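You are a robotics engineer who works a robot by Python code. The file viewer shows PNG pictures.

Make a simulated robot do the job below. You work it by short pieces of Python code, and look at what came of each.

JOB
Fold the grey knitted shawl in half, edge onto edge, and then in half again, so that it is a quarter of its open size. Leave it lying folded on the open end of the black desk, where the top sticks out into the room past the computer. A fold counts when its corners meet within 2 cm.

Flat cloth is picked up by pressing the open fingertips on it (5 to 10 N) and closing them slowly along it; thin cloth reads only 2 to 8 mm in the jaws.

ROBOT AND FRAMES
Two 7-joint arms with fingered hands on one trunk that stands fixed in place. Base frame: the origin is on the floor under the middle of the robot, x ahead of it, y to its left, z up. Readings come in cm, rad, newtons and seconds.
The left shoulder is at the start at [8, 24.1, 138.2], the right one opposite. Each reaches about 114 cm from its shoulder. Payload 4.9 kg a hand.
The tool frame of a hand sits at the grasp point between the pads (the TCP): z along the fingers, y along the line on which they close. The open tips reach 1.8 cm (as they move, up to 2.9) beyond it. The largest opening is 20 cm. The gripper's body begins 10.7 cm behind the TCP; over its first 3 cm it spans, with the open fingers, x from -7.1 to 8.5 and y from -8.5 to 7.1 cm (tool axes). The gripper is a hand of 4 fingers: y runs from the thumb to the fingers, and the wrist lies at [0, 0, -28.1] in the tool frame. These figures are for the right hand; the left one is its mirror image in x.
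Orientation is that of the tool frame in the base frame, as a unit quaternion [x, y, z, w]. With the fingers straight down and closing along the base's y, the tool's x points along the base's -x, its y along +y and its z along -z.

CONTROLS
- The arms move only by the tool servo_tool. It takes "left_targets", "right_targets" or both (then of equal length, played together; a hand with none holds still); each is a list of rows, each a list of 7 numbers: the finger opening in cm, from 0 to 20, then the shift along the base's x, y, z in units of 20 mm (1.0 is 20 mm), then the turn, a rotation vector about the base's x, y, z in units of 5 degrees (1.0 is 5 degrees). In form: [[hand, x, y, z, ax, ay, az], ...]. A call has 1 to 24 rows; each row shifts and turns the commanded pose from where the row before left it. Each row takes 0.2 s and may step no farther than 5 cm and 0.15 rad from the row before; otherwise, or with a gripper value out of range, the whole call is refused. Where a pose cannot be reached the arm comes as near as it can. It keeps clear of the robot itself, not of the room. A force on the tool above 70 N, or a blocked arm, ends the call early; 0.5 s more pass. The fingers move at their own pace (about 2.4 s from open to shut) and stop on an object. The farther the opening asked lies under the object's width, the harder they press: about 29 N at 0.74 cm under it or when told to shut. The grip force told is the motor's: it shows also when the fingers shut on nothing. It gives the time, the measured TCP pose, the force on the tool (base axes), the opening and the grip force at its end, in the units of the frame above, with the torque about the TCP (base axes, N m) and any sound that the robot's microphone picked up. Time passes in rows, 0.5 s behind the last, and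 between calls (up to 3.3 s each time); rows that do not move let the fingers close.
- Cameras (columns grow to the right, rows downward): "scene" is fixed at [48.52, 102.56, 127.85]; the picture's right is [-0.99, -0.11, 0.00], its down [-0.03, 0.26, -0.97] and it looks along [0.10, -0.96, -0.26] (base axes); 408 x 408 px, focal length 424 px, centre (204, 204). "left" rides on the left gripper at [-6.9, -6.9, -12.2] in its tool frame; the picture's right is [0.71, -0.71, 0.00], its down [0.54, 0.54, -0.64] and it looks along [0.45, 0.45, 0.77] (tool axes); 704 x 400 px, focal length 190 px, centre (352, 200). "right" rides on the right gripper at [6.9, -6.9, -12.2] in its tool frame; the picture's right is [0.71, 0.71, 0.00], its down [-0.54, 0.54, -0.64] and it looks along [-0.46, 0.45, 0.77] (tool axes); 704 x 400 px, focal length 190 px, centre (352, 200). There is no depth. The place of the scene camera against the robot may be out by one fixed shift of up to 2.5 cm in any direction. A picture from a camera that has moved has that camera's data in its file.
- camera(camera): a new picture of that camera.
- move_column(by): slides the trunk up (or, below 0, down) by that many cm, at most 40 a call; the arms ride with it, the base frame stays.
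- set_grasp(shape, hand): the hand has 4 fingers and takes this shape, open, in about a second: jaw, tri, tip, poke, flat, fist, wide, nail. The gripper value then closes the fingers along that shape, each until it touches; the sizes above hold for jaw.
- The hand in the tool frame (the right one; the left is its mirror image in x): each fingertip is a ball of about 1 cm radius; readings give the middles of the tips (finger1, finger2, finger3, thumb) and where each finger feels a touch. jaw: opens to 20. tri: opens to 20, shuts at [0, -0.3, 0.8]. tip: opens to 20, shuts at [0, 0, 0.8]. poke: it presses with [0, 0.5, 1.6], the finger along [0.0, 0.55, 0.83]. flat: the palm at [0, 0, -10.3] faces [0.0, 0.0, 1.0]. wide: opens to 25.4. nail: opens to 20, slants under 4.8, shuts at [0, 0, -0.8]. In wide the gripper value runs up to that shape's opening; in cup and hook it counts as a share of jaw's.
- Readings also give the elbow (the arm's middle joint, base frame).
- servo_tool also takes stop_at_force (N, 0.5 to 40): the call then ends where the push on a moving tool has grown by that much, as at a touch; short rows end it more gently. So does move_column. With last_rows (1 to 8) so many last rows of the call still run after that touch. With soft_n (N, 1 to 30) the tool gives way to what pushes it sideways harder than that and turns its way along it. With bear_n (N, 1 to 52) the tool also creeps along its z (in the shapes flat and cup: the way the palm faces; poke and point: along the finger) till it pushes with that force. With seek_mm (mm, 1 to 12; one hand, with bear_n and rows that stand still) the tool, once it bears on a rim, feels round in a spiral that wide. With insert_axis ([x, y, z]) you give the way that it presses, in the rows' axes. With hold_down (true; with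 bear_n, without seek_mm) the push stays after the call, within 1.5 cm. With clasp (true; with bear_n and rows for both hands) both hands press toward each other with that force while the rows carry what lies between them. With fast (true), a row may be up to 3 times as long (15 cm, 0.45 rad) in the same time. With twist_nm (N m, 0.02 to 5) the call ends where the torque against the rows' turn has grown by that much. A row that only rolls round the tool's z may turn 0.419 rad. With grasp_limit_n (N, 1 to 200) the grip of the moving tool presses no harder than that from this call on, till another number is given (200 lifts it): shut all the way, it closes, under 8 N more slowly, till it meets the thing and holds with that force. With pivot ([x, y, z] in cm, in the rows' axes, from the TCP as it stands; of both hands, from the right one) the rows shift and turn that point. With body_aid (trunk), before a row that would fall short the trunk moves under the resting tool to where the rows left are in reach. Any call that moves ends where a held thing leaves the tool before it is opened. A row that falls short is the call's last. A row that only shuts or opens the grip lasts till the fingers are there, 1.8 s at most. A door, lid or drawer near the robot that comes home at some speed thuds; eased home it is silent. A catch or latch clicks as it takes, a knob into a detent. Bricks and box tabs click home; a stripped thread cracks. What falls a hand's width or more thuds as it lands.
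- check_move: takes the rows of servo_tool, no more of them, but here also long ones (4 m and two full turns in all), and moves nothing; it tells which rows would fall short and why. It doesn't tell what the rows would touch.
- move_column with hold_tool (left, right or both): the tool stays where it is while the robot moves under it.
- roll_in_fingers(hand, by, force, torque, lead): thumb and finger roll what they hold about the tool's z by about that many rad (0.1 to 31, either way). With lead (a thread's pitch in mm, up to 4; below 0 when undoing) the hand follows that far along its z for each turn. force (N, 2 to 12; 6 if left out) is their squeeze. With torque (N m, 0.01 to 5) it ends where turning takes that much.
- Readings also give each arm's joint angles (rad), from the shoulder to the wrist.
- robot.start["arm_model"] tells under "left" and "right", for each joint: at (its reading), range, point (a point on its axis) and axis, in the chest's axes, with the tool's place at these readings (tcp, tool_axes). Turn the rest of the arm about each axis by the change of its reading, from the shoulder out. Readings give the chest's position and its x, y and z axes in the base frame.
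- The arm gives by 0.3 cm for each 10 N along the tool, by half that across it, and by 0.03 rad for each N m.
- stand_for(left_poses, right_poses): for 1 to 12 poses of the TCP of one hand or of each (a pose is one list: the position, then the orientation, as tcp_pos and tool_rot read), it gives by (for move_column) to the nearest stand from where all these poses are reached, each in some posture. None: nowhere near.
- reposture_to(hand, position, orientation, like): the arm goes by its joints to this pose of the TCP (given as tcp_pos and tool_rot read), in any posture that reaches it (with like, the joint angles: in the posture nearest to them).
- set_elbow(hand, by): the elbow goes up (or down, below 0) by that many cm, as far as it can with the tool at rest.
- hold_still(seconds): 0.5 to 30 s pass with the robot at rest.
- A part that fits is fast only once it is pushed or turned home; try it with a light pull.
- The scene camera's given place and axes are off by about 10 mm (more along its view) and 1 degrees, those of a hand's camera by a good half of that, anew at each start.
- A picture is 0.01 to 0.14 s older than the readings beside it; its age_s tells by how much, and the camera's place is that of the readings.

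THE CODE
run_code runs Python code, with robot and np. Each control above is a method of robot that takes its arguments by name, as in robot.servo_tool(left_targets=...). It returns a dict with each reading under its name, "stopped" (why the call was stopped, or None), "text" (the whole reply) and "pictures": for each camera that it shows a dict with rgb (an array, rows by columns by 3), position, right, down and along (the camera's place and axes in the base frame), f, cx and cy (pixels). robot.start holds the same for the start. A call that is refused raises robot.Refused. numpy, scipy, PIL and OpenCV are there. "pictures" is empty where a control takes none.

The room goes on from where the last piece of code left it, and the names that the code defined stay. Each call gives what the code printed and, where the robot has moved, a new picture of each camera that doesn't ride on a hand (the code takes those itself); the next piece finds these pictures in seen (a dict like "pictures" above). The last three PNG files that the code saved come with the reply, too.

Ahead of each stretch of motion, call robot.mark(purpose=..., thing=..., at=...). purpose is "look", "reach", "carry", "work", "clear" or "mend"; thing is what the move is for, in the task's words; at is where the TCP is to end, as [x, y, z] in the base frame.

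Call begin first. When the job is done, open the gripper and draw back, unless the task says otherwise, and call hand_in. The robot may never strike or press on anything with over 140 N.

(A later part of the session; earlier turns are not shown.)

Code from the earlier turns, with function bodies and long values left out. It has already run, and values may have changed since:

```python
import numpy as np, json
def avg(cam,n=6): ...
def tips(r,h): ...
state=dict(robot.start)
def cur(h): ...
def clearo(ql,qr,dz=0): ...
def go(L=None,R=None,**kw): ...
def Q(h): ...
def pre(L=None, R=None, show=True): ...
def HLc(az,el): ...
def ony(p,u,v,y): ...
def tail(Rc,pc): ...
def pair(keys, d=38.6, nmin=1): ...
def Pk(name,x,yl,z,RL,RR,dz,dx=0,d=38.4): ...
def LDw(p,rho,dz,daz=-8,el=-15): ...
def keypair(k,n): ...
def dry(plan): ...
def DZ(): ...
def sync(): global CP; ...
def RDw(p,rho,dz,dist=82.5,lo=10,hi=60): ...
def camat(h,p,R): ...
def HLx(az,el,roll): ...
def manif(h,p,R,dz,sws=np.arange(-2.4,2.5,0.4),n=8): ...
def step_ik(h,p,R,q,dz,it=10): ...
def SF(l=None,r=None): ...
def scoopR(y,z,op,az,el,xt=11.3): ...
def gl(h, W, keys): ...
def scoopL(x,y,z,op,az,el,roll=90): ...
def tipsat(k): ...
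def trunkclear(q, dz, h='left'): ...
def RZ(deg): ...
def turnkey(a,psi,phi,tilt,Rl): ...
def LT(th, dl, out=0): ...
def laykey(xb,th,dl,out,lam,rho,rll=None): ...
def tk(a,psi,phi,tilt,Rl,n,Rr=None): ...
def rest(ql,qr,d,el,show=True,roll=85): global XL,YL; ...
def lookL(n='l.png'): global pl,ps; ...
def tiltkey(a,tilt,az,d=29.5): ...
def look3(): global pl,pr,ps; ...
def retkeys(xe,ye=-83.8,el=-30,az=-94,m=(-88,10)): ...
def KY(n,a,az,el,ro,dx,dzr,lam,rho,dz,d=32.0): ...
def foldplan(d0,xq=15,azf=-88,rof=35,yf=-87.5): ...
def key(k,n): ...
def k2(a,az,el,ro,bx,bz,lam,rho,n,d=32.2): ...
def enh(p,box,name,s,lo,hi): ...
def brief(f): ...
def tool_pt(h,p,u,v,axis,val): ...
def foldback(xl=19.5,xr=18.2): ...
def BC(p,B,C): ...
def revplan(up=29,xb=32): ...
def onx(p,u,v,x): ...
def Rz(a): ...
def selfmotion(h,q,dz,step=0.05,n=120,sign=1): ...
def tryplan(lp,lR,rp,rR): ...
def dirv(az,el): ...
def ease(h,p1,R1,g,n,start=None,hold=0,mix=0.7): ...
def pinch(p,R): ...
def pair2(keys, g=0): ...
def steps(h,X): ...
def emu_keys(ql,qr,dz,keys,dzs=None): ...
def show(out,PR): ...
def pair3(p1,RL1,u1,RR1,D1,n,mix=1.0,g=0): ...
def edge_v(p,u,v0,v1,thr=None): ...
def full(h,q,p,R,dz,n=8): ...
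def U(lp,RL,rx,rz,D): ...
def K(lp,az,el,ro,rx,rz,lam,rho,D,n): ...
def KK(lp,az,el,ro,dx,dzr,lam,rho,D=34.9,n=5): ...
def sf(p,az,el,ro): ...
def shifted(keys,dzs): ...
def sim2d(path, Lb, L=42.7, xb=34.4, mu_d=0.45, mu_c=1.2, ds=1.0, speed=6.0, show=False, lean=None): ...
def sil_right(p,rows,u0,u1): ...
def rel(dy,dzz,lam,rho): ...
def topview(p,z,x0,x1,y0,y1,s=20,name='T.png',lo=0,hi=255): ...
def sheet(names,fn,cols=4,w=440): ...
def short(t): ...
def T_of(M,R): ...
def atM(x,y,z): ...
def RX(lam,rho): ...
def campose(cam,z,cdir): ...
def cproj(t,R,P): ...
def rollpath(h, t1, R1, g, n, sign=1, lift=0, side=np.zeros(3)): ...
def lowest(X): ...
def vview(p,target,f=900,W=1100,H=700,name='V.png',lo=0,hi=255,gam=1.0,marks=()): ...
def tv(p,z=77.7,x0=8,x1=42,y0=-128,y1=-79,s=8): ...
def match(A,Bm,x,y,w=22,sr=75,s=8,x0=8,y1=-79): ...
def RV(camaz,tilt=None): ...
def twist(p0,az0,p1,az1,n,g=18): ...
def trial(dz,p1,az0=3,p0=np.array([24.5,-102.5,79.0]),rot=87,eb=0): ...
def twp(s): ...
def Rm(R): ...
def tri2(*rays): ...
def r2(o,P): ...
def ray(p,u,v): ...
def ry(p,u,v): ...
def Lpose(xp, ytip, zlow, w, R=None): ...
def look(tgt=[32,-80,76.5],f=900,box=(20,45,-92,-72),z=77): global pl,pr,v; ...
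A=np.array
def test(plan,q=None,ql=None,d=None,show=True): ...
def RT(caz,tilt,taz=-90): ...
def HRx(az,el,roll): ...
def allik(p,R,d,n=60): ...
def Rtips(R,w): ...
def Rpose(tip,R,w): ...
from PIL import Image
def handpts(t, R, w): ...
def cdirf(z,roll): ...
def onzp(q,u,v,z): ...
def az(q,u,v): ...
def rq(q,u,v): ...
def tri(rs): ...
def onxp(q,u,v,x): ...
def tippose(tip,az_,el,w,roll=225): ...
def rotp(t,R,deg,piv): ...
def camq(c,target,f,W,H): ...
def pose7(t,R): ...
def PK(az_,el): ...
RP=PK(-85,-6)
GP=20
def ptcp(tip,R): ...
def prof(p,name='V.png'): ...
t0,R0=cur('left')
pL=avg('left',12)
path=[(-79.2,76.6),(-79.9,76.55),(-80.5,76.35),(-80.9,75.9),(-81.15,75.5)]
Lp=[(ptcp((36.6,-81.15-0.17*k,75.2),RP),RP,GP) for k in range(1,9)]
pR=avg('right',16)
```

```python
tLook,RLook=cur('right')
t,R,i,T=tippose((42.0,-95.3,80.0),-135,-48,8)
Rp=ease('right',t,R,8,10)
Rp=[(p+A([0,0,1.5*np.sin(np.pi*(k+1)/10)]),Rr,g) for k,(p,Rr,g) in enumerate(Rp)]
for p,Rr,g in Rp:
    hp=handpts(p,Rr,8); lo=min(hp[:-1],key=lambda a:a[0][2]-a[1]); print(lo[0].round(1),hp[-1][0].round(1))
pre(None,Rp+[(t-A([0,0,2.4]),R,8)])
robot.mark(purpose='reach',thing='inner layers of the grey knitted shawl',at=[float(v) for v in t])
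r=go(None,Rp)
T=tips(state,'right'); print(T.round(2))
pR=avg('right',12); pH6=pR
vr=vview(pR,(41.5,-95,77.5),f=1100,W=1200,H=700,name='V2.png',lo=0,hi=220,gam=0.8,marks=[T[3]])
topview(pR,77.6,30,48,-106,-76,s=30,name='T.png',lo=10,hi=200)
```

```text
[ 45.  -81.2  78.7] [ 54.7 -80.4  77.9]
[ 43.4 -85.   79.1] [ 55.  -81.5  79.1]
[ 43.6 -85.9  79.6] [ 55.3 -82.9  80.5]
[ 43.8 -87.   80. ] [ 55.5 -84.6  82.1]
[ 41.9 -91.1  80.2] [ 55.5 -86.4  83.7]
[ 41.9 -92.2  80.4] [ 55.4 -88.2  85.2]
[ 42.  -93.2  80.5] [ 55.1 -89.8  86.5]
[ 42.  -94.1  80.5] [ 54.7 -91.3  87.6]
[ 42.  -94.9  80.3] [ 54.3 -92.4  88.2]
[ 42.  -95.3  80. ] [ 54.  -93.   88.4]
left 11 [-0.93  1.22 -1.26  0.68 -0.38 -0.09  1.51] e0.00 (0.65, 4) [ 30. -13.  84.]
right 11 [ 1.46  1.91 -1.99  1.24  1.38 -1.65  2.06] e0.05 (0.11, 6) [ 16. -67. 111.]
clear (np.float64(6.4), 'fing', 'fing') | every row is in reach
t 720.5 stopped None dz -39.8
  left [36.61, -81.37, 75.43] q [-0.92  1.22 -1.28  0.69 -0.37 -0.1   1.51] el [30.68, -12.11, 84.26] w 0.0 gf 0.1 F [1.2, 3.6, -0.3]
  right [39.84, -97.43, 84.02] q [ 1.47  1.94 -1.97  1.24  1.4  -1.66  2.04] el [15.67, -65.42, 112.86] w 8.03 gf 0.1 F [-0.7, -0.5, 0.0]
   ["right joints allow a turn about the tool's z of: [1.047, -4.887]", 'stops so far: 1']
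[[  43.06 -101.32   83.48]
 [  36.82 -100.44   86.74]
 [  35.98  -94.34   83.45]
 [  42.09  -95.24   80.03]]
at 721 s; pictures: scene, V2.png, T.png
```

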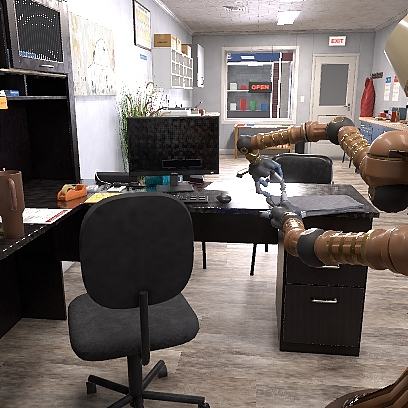

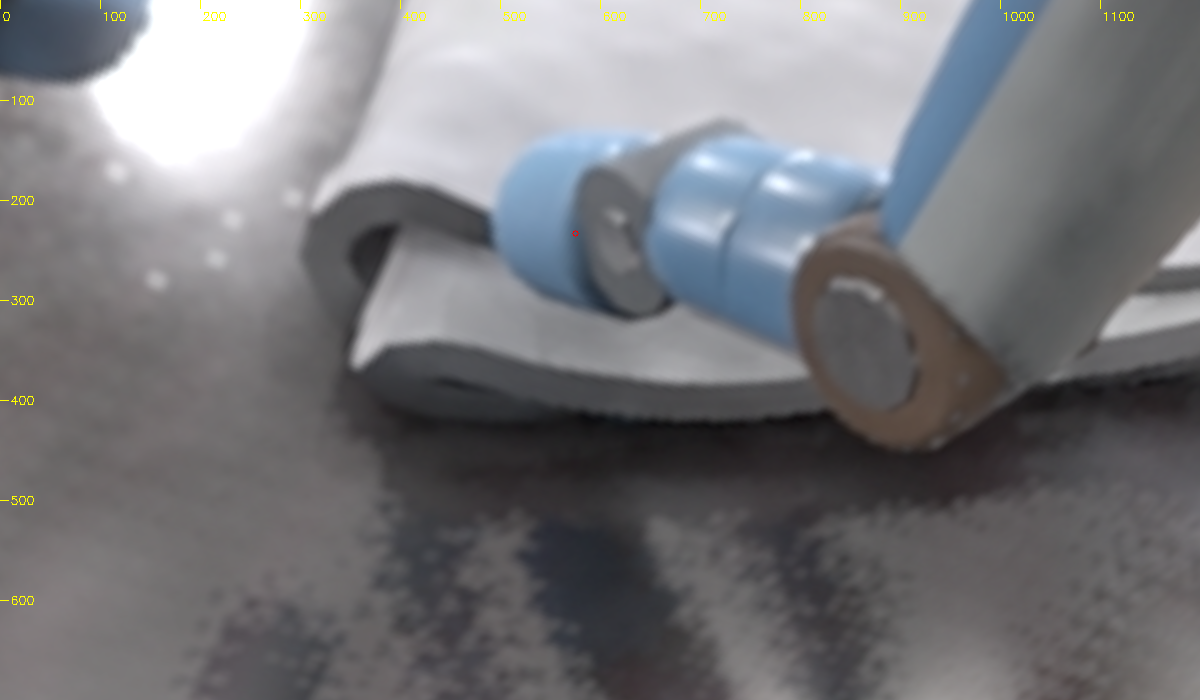

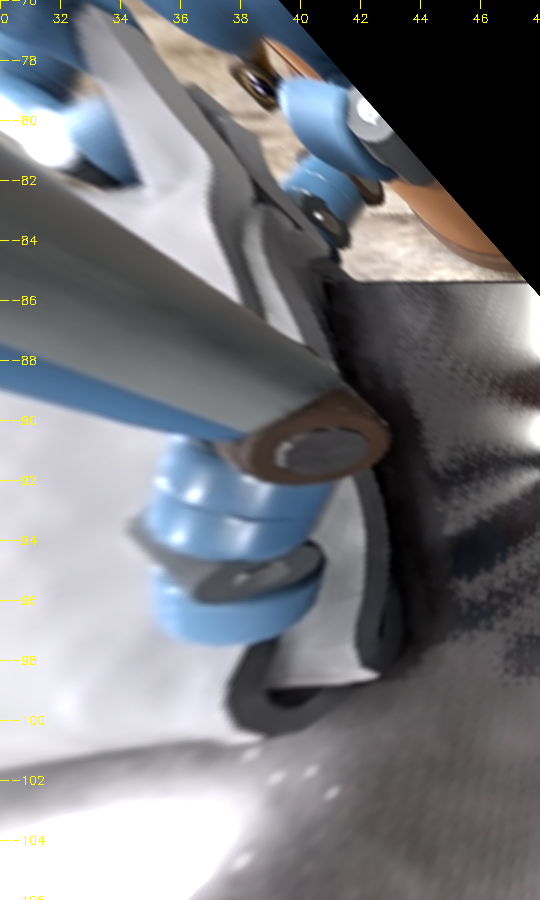

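```python
t0,R0=cur('right')
Rp=[(t0+A([0.05,-0.3,-0.5]),R0,8),(t0+A([0.1,-0.55,-1.0]),R0,8)]+[(t0+A([0.1,-0.6,-1.0-0.25*k]),R0,8) for k in range(1,9)]
robot.mark(purpose='reach',thing='inner layers of the grey knitted shawl',at=[float(v) for v in Rp[-1][0]])
r=go(None,Rp,stop_at_force=4)
T=tips(state,'right'); print(T.round(2))
pR=avg('right',12); pH7=pR
vr=vview(pR,(41.5,-96.5,77.5),f=1100,W=1200,H=600,name='V2.png',lo=0,hi=220,gam=0.8,marks=[T[3]])
topview(pR,77.6,30,48,-106,-76,s=30,name='T.png',lo=10,hi=200)
pL=avg('left',16); pL7=pL; vl=vview(pL,(35.5,-82,75),f=1100,W=1200,H=700,name='V.png',lo=0,hi=170,gam=0.55)
```

```text
t 723.3 stopped stopped in row 10 (right hand): the force on the tool changed by as much as was asked; the commanded pose now lies on the row's line, as far along as the tool got dz -39.7
  left [36.44, -81.33, 75.28] q [-0.92  1.22 -1.28  0.69 -0.37 -0.1   1.51] el [30.3, -12.34, 84.08] w 0.0 gf 0.2 F [0.3, 1.4, 0.7]
  right [40.0, -98.15, 81.4] q [ 1.46  1.9  -1.99  1.22  1.38 -1.64  2.05] el [16.42, -66.41, 111.31] w 7.77 gf 0.0 F [0.2, -0.6, 5.2]
   ["right joints allow a turn about the tool's z of: [1.047, -5.061]", 'stops so far: 1', "stopped in row 10 (right hand): the force on the tool changed by as much as was asked; the commanded pose now lies on the row's line, as far along as the tool got"]
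[[  43.23 -102.04   80.86]
 [  36.97 -101.17   84.11]
 [  36.14  -95.06   80.82]
 [  42.11  -96.05   77.59]]
at 723 s; pictures: scene, V2.png, T.png, V.png
```

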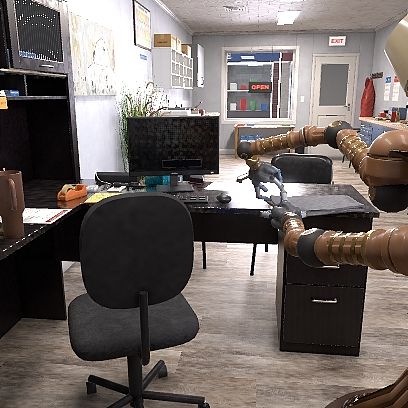

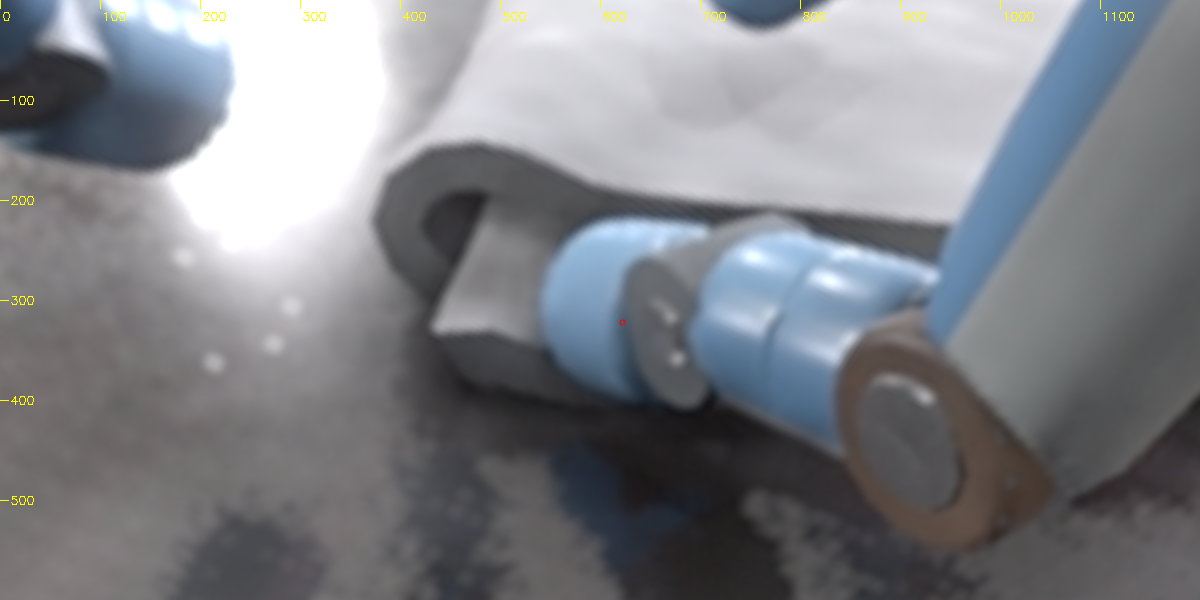

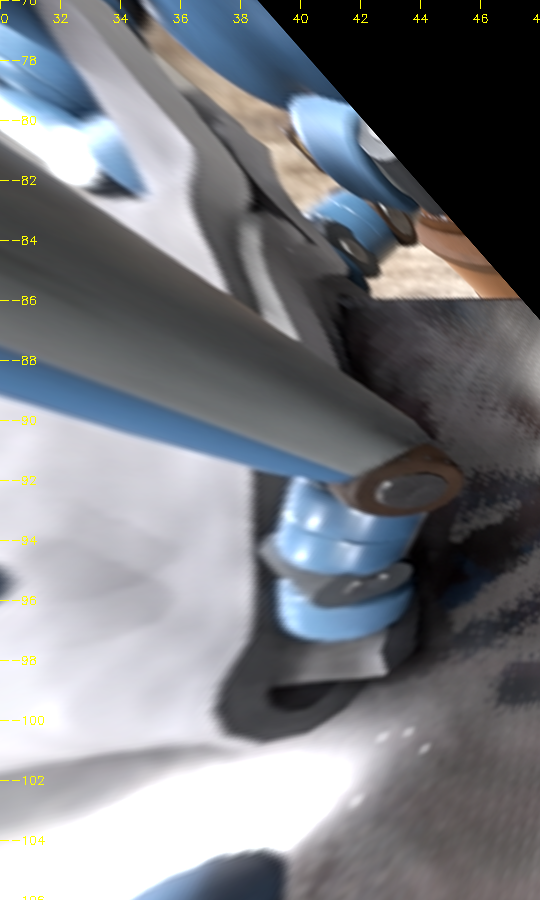

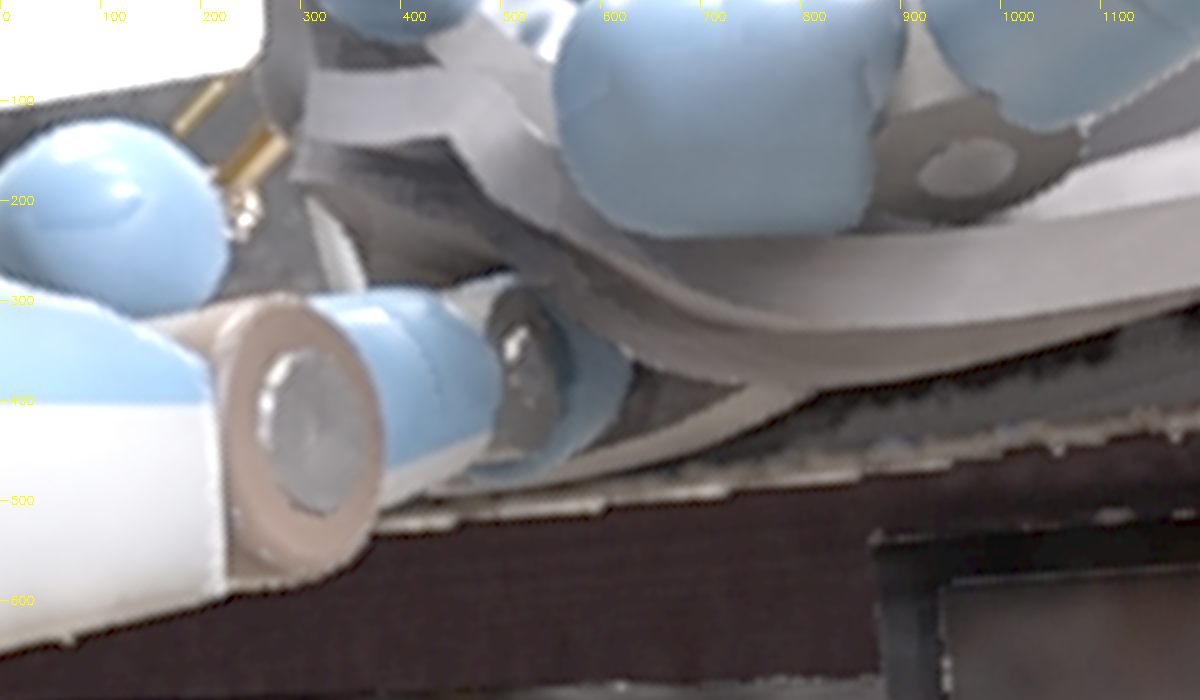

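```python
t0,R0=cur('left')
Lp=[(t0+A([0.1,-0.2,0]),RP,GP),(t0+A([0.1,-0.33,-0.05]),RP,GP)]+[(t0+A([0.1+0.04*k,-0.33,-0.05-0.27*k]),RP,GP) for k in range(1,7)]
robot.mark(purpose='work',thing='bottom layer of the grey knitted shawl',at=[float(v) for v in Lp[-1][0]])
r=go(Lp,None)
print(tips(state,'left').round(2),tips(state,'right')[3].round(2))
pR=avg('right',12); pH8=pR
vr=vview(pR,(41.5,-96.5,77.5),f=1100,W=1200,H=600,name='V2.png',lo=0,hi=220,gam=0.8)
a=topview(pH7,77.6,30,48,-106,-76,s=30,name='T.png',lo=10,hi=200); b=topview(pR,77.6,30,48,-106,-76,s=30,name='T.png',lo=10,hi=200)
Image.fromarray(np.hstack([a,b])).save('T.png')
pL=avg('left',16); pL8=pL; vl=vview(pL,(35.5,-82,75),f=1100,W=1200,H=700,name='V.png',lo=0,hi=170,gam=0.55)
```

```text
t 725.5 stopped None dz -39.7
  left [36.78, -81.52, 73.91] q [-0.97  1.18 -1.14  0.61 -0.45 -0.04  1.46] el [28.51, -12.76, 82.67] w 0.0 gf 0.0 F [-1.1, 8.7, 2.8]
  right [39.82, -98.11, 81.44] q [ 1.46  1.9  -1.99  1.22  1.38 -1.64  2.05] el [16.42, -66.41, 111.31] w 8.05 gf 0.0 F [-1.3, -1.0, 4.7]
   ["left joints allow a turn about the tool's z of: [6.283, -4.712]", 'stops so far: 1']
[[ 33.03 -78.09  74.27]
 [ 36.51 -78.13  77.59]
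 [ 39.83 -77.37  74.34]
 [ 36.83 -82.22  74.04]] [ 42.03 -95.83  77.47]
at 725 s; pictures: scene, V2.png, T.png, V.png
```

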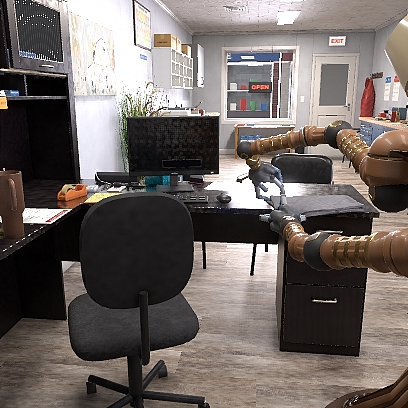

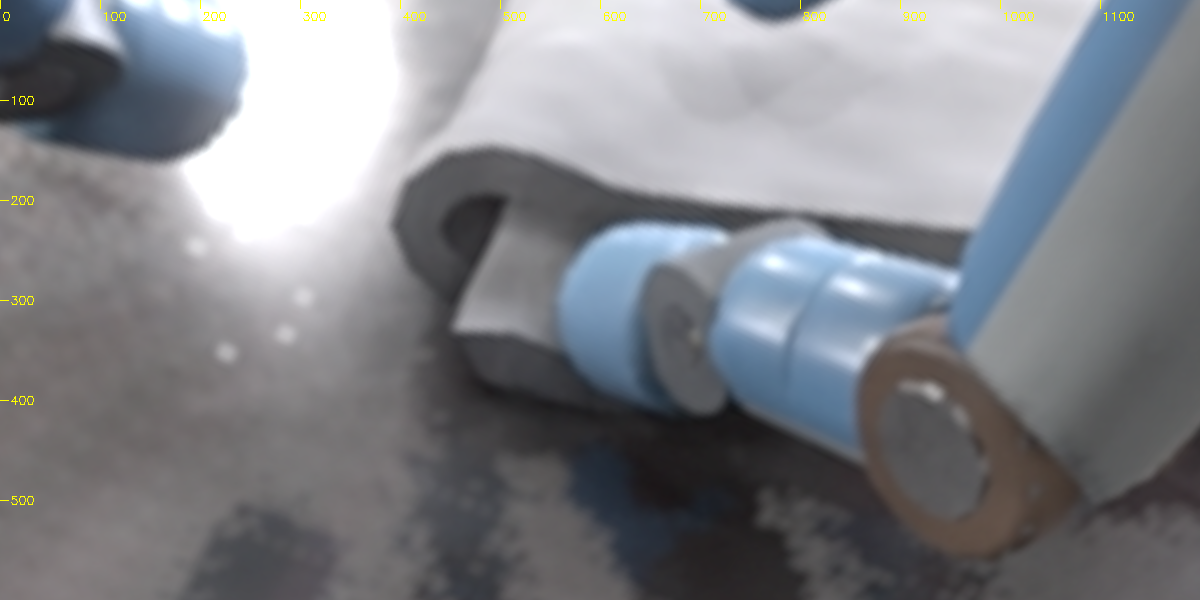

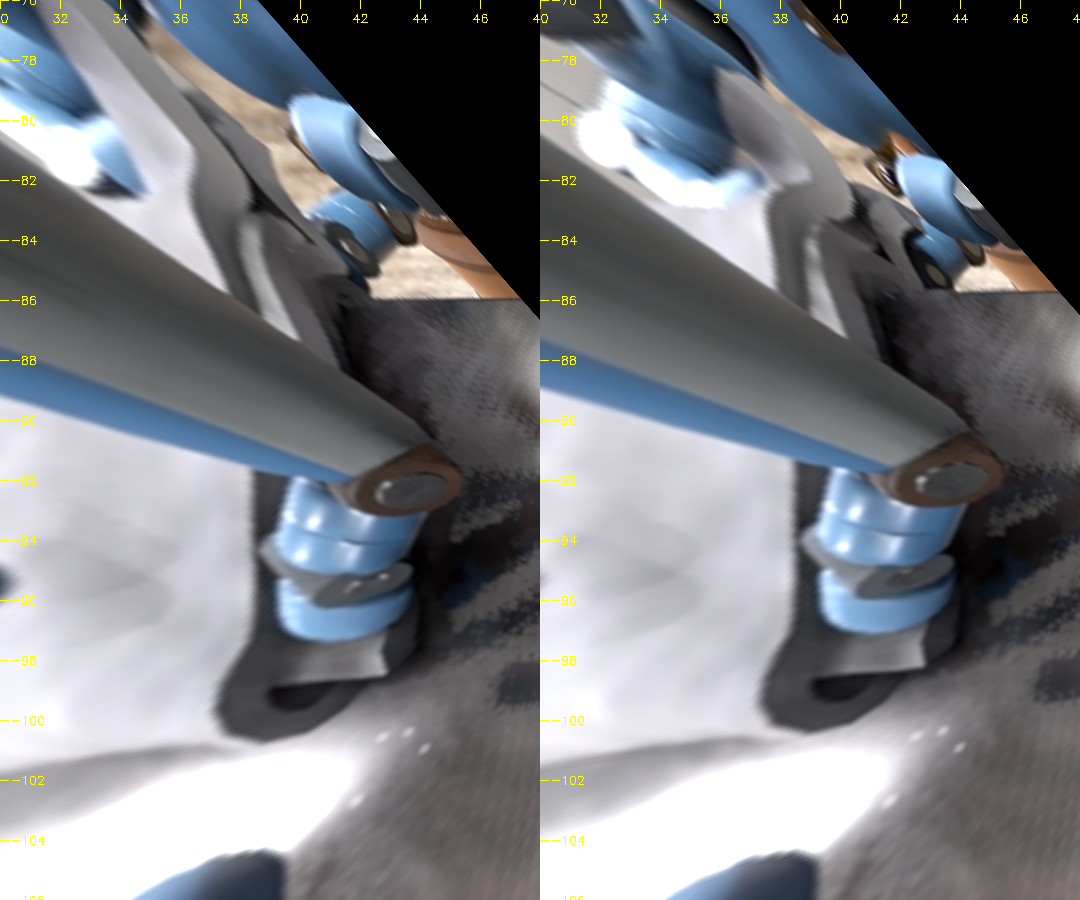

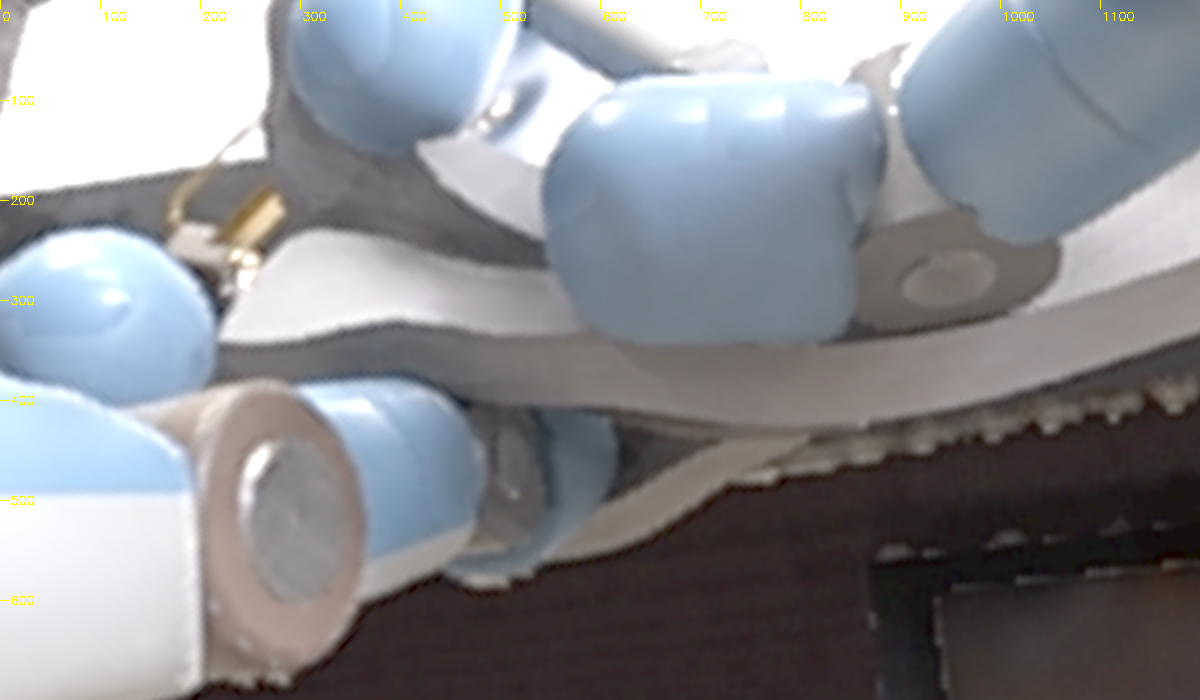

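```python
t0,R0=cur('right')
dv=A([0.12,-1,0])
Rp=[(t0+dv*0.24*k+A([0,0,-0.15]),R0,8) for k in range(1,6)]+[(t0+dv*1.2+A([0,0,-0.15]),R0,8)]*3
robot.mark(purpose='work',thing='inner layers of the grey knitted shawl',at=[float(v) for v in Rp[-1][0]])
r=go(None,Rp)
print(tips(state,'left')[3].round(2),tips(state,'right')[3].round(2))
pR=avg('right',12); pH9=pR
vr=vview(pR,(41.5,-97.5,77.5),f=1100,W=1200,H=600,name='V2.png',lo=0,hi=220,gam=0.8)
a=topview(pH8,77.6,30,48,-106,-76,s=30,name='T.png',lo=10,hi=200); b=topview(pR,77.6,30,48,-106,-76,s=30,name='T.png',lo=10,hi=200)
Image.fromarray(np.hstack([a,b])).save('T.png')
pL=avg('left',16); pL9=pL; vl=vview(pL,(35.5,-82,75),f=1100,W=1200,H=700,name='V.png',lo=0,hi=170,gam=0.55)
```

```text
t 727.4 stopped None dz -39.5
  left [36.85, -81.45, 73.93] q [-0.97  1.18 -1.14  0.61 -0.45 -0.04  1.46] el [28.51, -12.76, 82.67] w 0.0 gf 0.0 F [-0.4, 9.8, 5.1]
  right [40.16, -99.25, 81.49] q [ 1.44  1.89 -1.99  1.16  1.37 -1.63  2.  ] el [17.34, -66.43, 110.41] w 8.02 gf 0.1 F [-0.1, 3.8, 5.5]
   ["right joints allow a turn about the tool's z of: [1.047, -4.887]", 'stops so far: 1']
[ 36.89 -82.29  73.93] [ 42.37 -96.94  77.54]
at 727 s; pictures: scene, V2.png, T.png, V.png
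```

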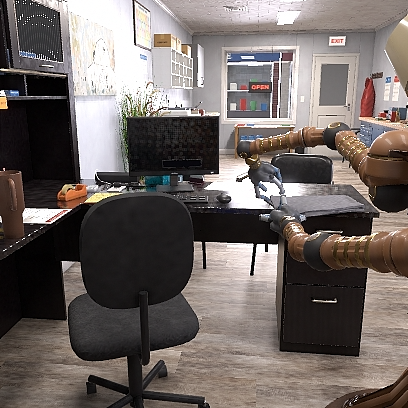

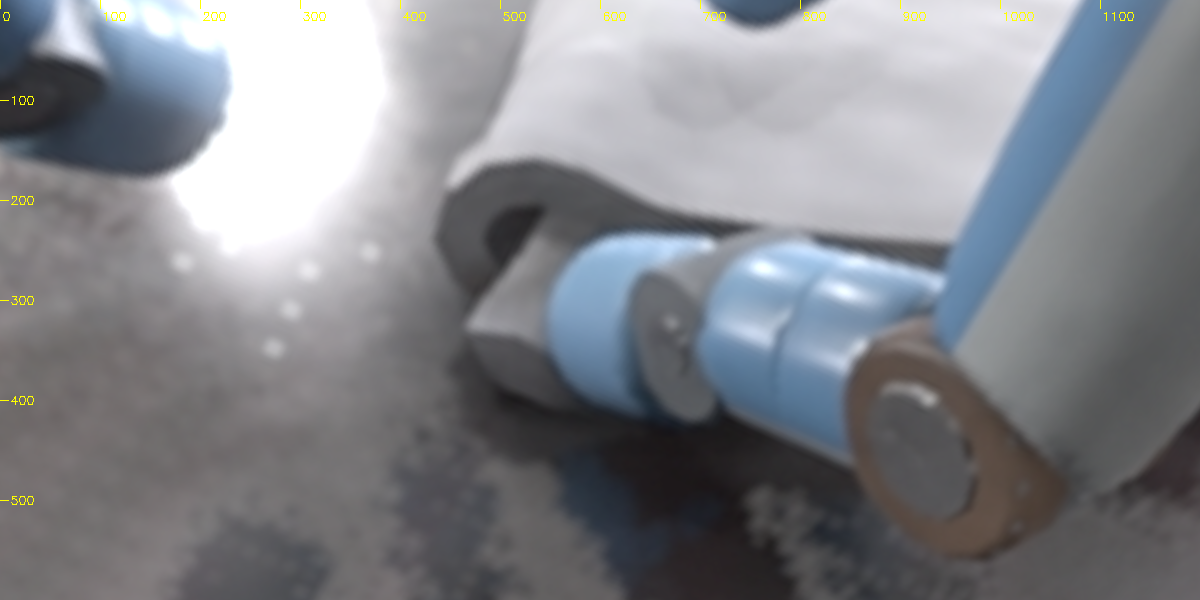

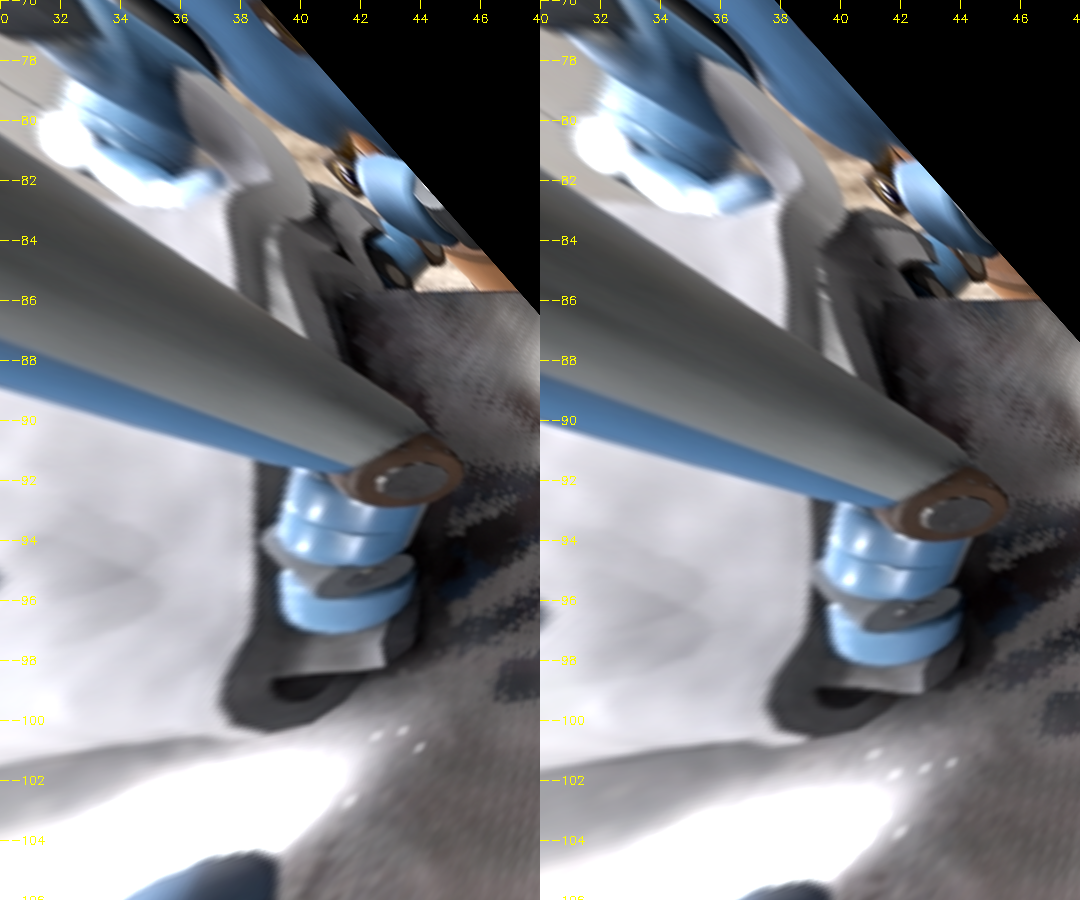

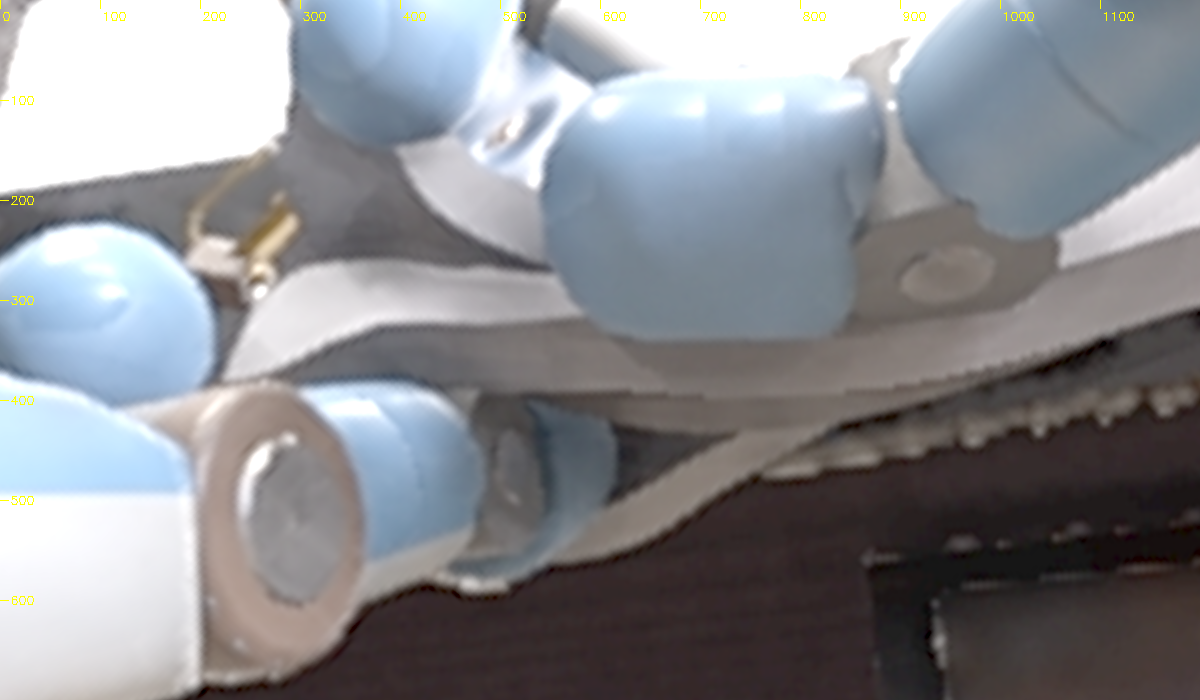

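```python
t0,R0=cur('right'); l0,RL0=cur('left')
Rp=[(t0+A([0,0,0.1]),R0,8),(t0+A([0,0,0.2]),R0,8)]+[(t0+A([0,0,0.2]),R0,8)]*6
Lp=[(l0+A([0,-0.2,-0.15]),RP,GP)]*3+[(l0+A([0,-0.2,-0.15-0.2*k]),RP,GP) for k in (1,2,3)]+[(l0+A([0,-0.2,-0.75]),RP,GP)]*2
robot.mark(purpose='work',thing='bottom layer of the grey knitted shawl',at=[float(v) for v in Lp[-1][0]])
r=go(Lp,Rp)
print(tips(state,'left')[3].round(2),tips(state,'right')[3].round(2))
pR=avg('right',12); pH10=pR
vr=vview(pR,(41.5,-97.5,77.5),f=1100,W=1200,H=600,name='V2.png',lo=0,hi=220,gam=0.8)
a=topview(pH9,77.6,30,48,-106,-76,s=30,name='T.png',lo=10,hi=200); b=topview(pR,77.6,30,48,-106,-76,s=30,name='T.png',lo=10,hi=200)
Image.fromarray(np.hstack([a,b])).save('T.png')
pL=avg('left',16); pL10=pL; vl=vview(pL,(35.5,-82,75),f=1100,W=1200,H=700,name='V.png',lo=0,hi=170,gam=0.55)
```

```text
t 730.2 stopped None dz -39.6
  left [36.75, -81.7, 73.13] q [-0.99  1.18 -1.12  0.58 -0.46 -0.02  1.45] el [28.06, -13.0, 82.81] w 0.0 gf 0.0 F [0.8, -0.9, 0.0]
  right [39.95, -99.38, 81.44] q [ 1.45  1.89 -1.99  1.17  1.37 -1.63  2.02] el [17.01, -66.44, 110.91] w 8.02 gf 0.1 F [-0.1, 0.2, 3.2]
   ["left joints allow a turn about the tool's z of: [6.283, -4.712]", "right joints allow a turn about the tool's z of: [1.047, -4.887]", 'stops so far: 1']
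[ 36.79 -82.56  72.95] [ 42.2  -97.28  77.59]
at 730 s; pictures: scene, V2.png, T.png, V.png
```

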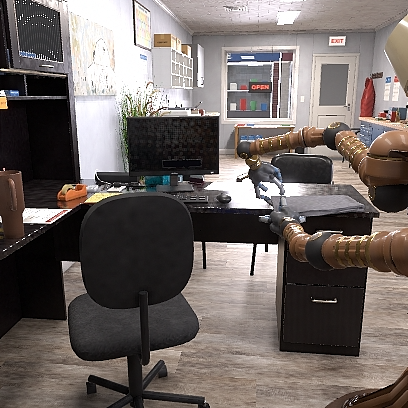

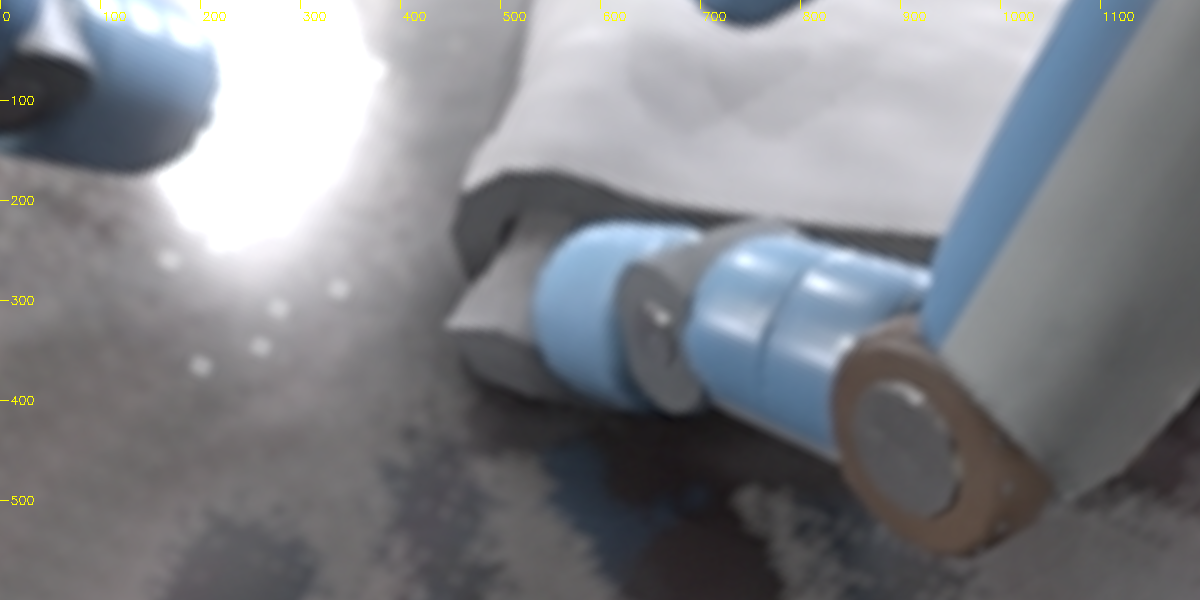

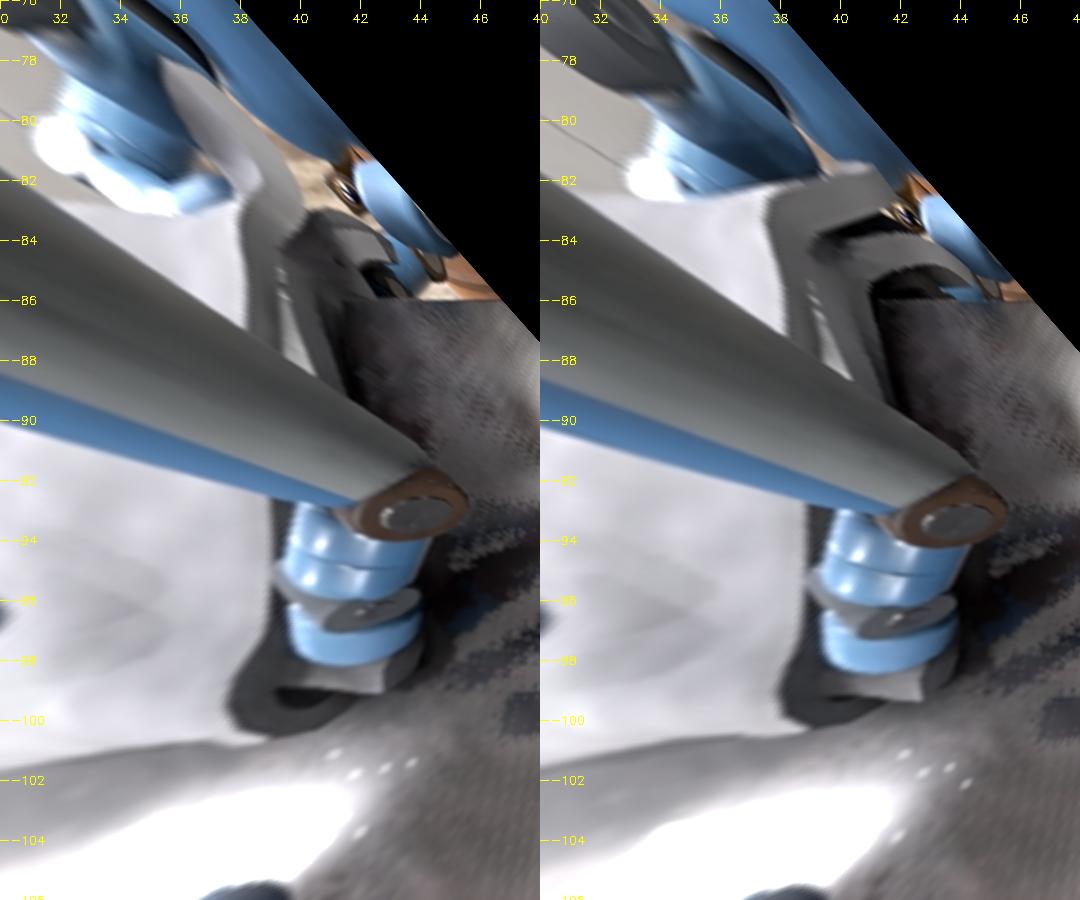

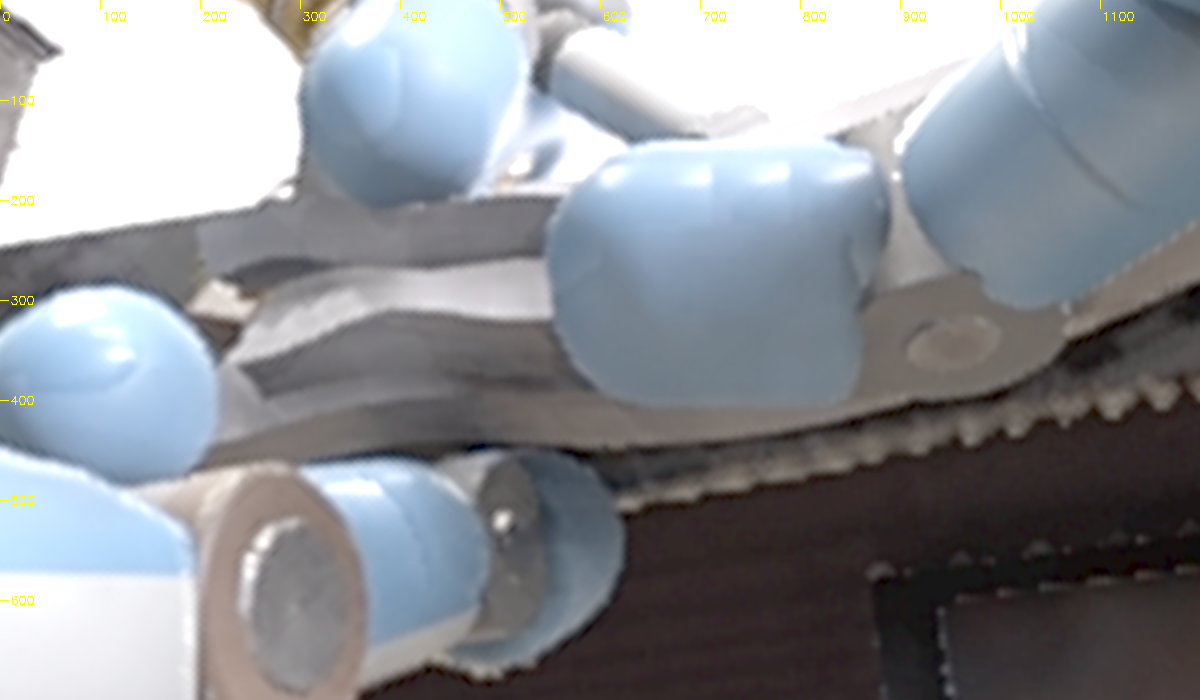

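```python
t0,R0=cur('right'); st=(t0+A([0.1,0,1.5]),R0)
Rp=[(t0+A([0,0,0.7]),R0,8),st+(8,)]+ease('right',tLook,RLook,5,10,start=st)
Rp=[(p+A([0,0,1.8*np.sin(np.pi*max(k-1,0)/10)]),Rr,g) for k,(p,Rr,g) in enumerate(Rp)]
print([(p+Rr@A([6.9,-6.9,-12.2])).round(1).tolist() for p,Rr,g in Rp[-5:]])
robot.mark(purpose='look',thing='corners of the grey knitted shawl',at=[float(v) for v in tLook])
r=go(None,Rp)
pR=avg('right',24); pP1=pR; vR=prof(pR)
vR2=vview(pR,(40,-90,77),f=1300,W=1400,H=500,name='V2.png',lo=0,hi=150,gam=0.65)
```

```text
[[55.6, -85.2, 82.0], [55.4, -83.3, 80.5], [55.0, -81.7, 79.1], [54.7, -80.5, 77.9], [54.5, -79.8, 77.0]]
t 733.3 stopped None dz -39.5
  left [36.99, -81.83, 73.16] q [-0.99  1.18 -1.12  0.58 -0.46 -0.02  1.45] el [28.03, -13.02, 82.84] w 0.0 gf 0.1 F [0.4, 0.8, -0.2]
  right [43.98, -90.39, 81.6] q [ 1.2   1.9  -2.25  1.35  1.22 -1.91  1.55] el [26.99, -63.17, 110.67] w 5.11 gf 0.0 F [1.4, -0.1, 0.4]
   ["right joints allow a turn about the tool's z of: [1.396, -4.538]", 'stops so far: 1']
at 733 s; pictures: scene, V.png, V2.png
```

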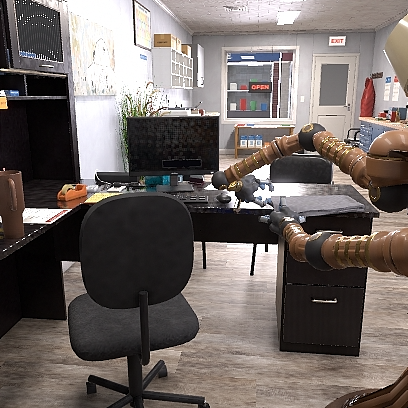

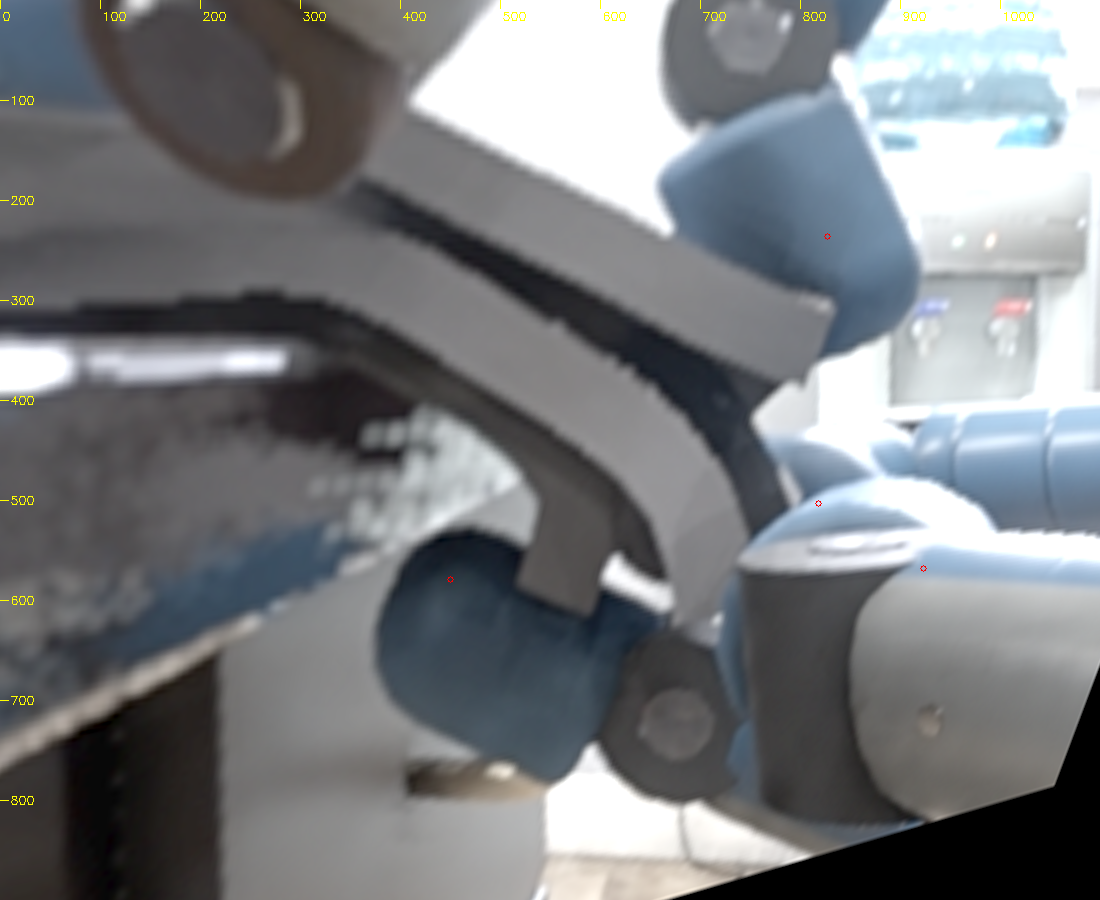

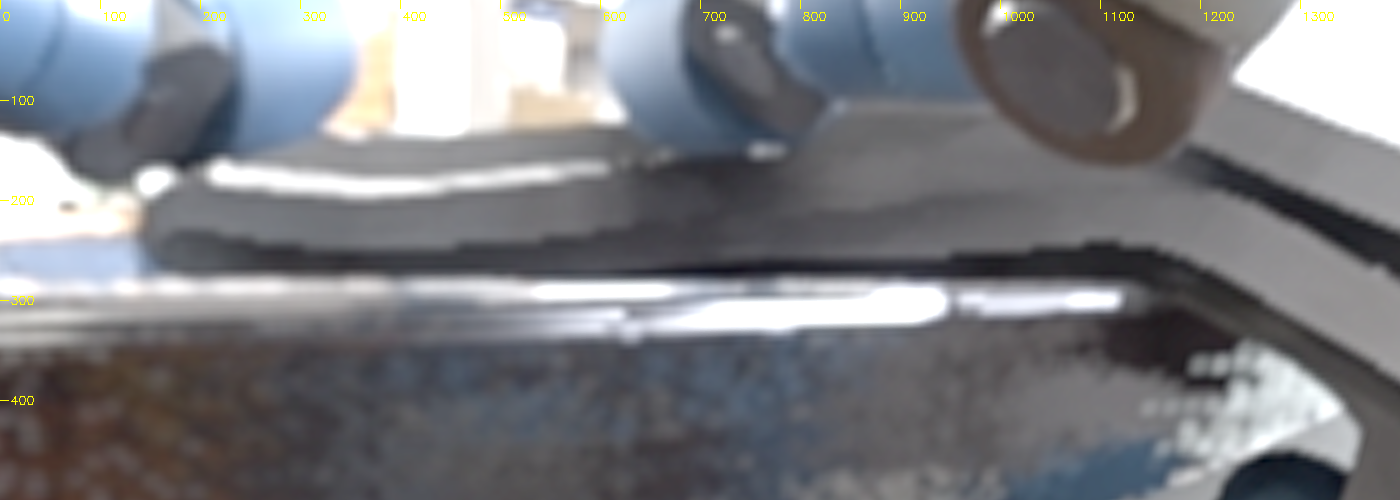

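```python
path=[(-82.0,73.1),(-81.4,73.4),(-80.9,73.9),(-80.5,74.5),(-80.3,75.0)]
Lp=[(ptcp((36.8,y,z),RP),RP,GP) for y,z in path]
robot.mark(purpose='work',thing='corners of the grey knitted shawl',at=[float(v) for v in Lp[-1][0]])
r=go(Lp,None)
print(tips(state,'left').round(2))
pR=avg('right',24); pP2=pR; vR=prof(pR)
pL=avg('left',16); vl=vview(pL,(37.5,-80,76),f=1300,W=1200,H=700,name='V2.png',lo=0,hi=170,gam=0.55)
```

```text
t 735.5 stopped None dz -39.6
  left [36.66, -79.43, 74.89] q [-0.84  1.22 -1.36  0.82 -0.31 -0.16  1.48] el [33.21, -10.21, 83.71] w 0.0 gf 0.0 F [0.5, -0.1, -0.8]
  right [43.99, -90.4, 81.6] q [ 1.2   1.9  -2.25  1.34  1.22 -1.91  1.55] el [26.5, -63.07, 110.57] w 5.11 gf 0.1 F [0.3, 0.1, -0.4]
   ["left joints allow a turn about the tool's z of: [6.109, -4.712]", 'stops so far: 1']
[[ 32.9  -76.01  75.25]
 [ 36.36 -76.07  78.59]
 [ 39.7  -75.28  75.36]
 [ 36.7  -80.29  74.71]]
at 736 s; pictures: scene, V.png, V2.png
```

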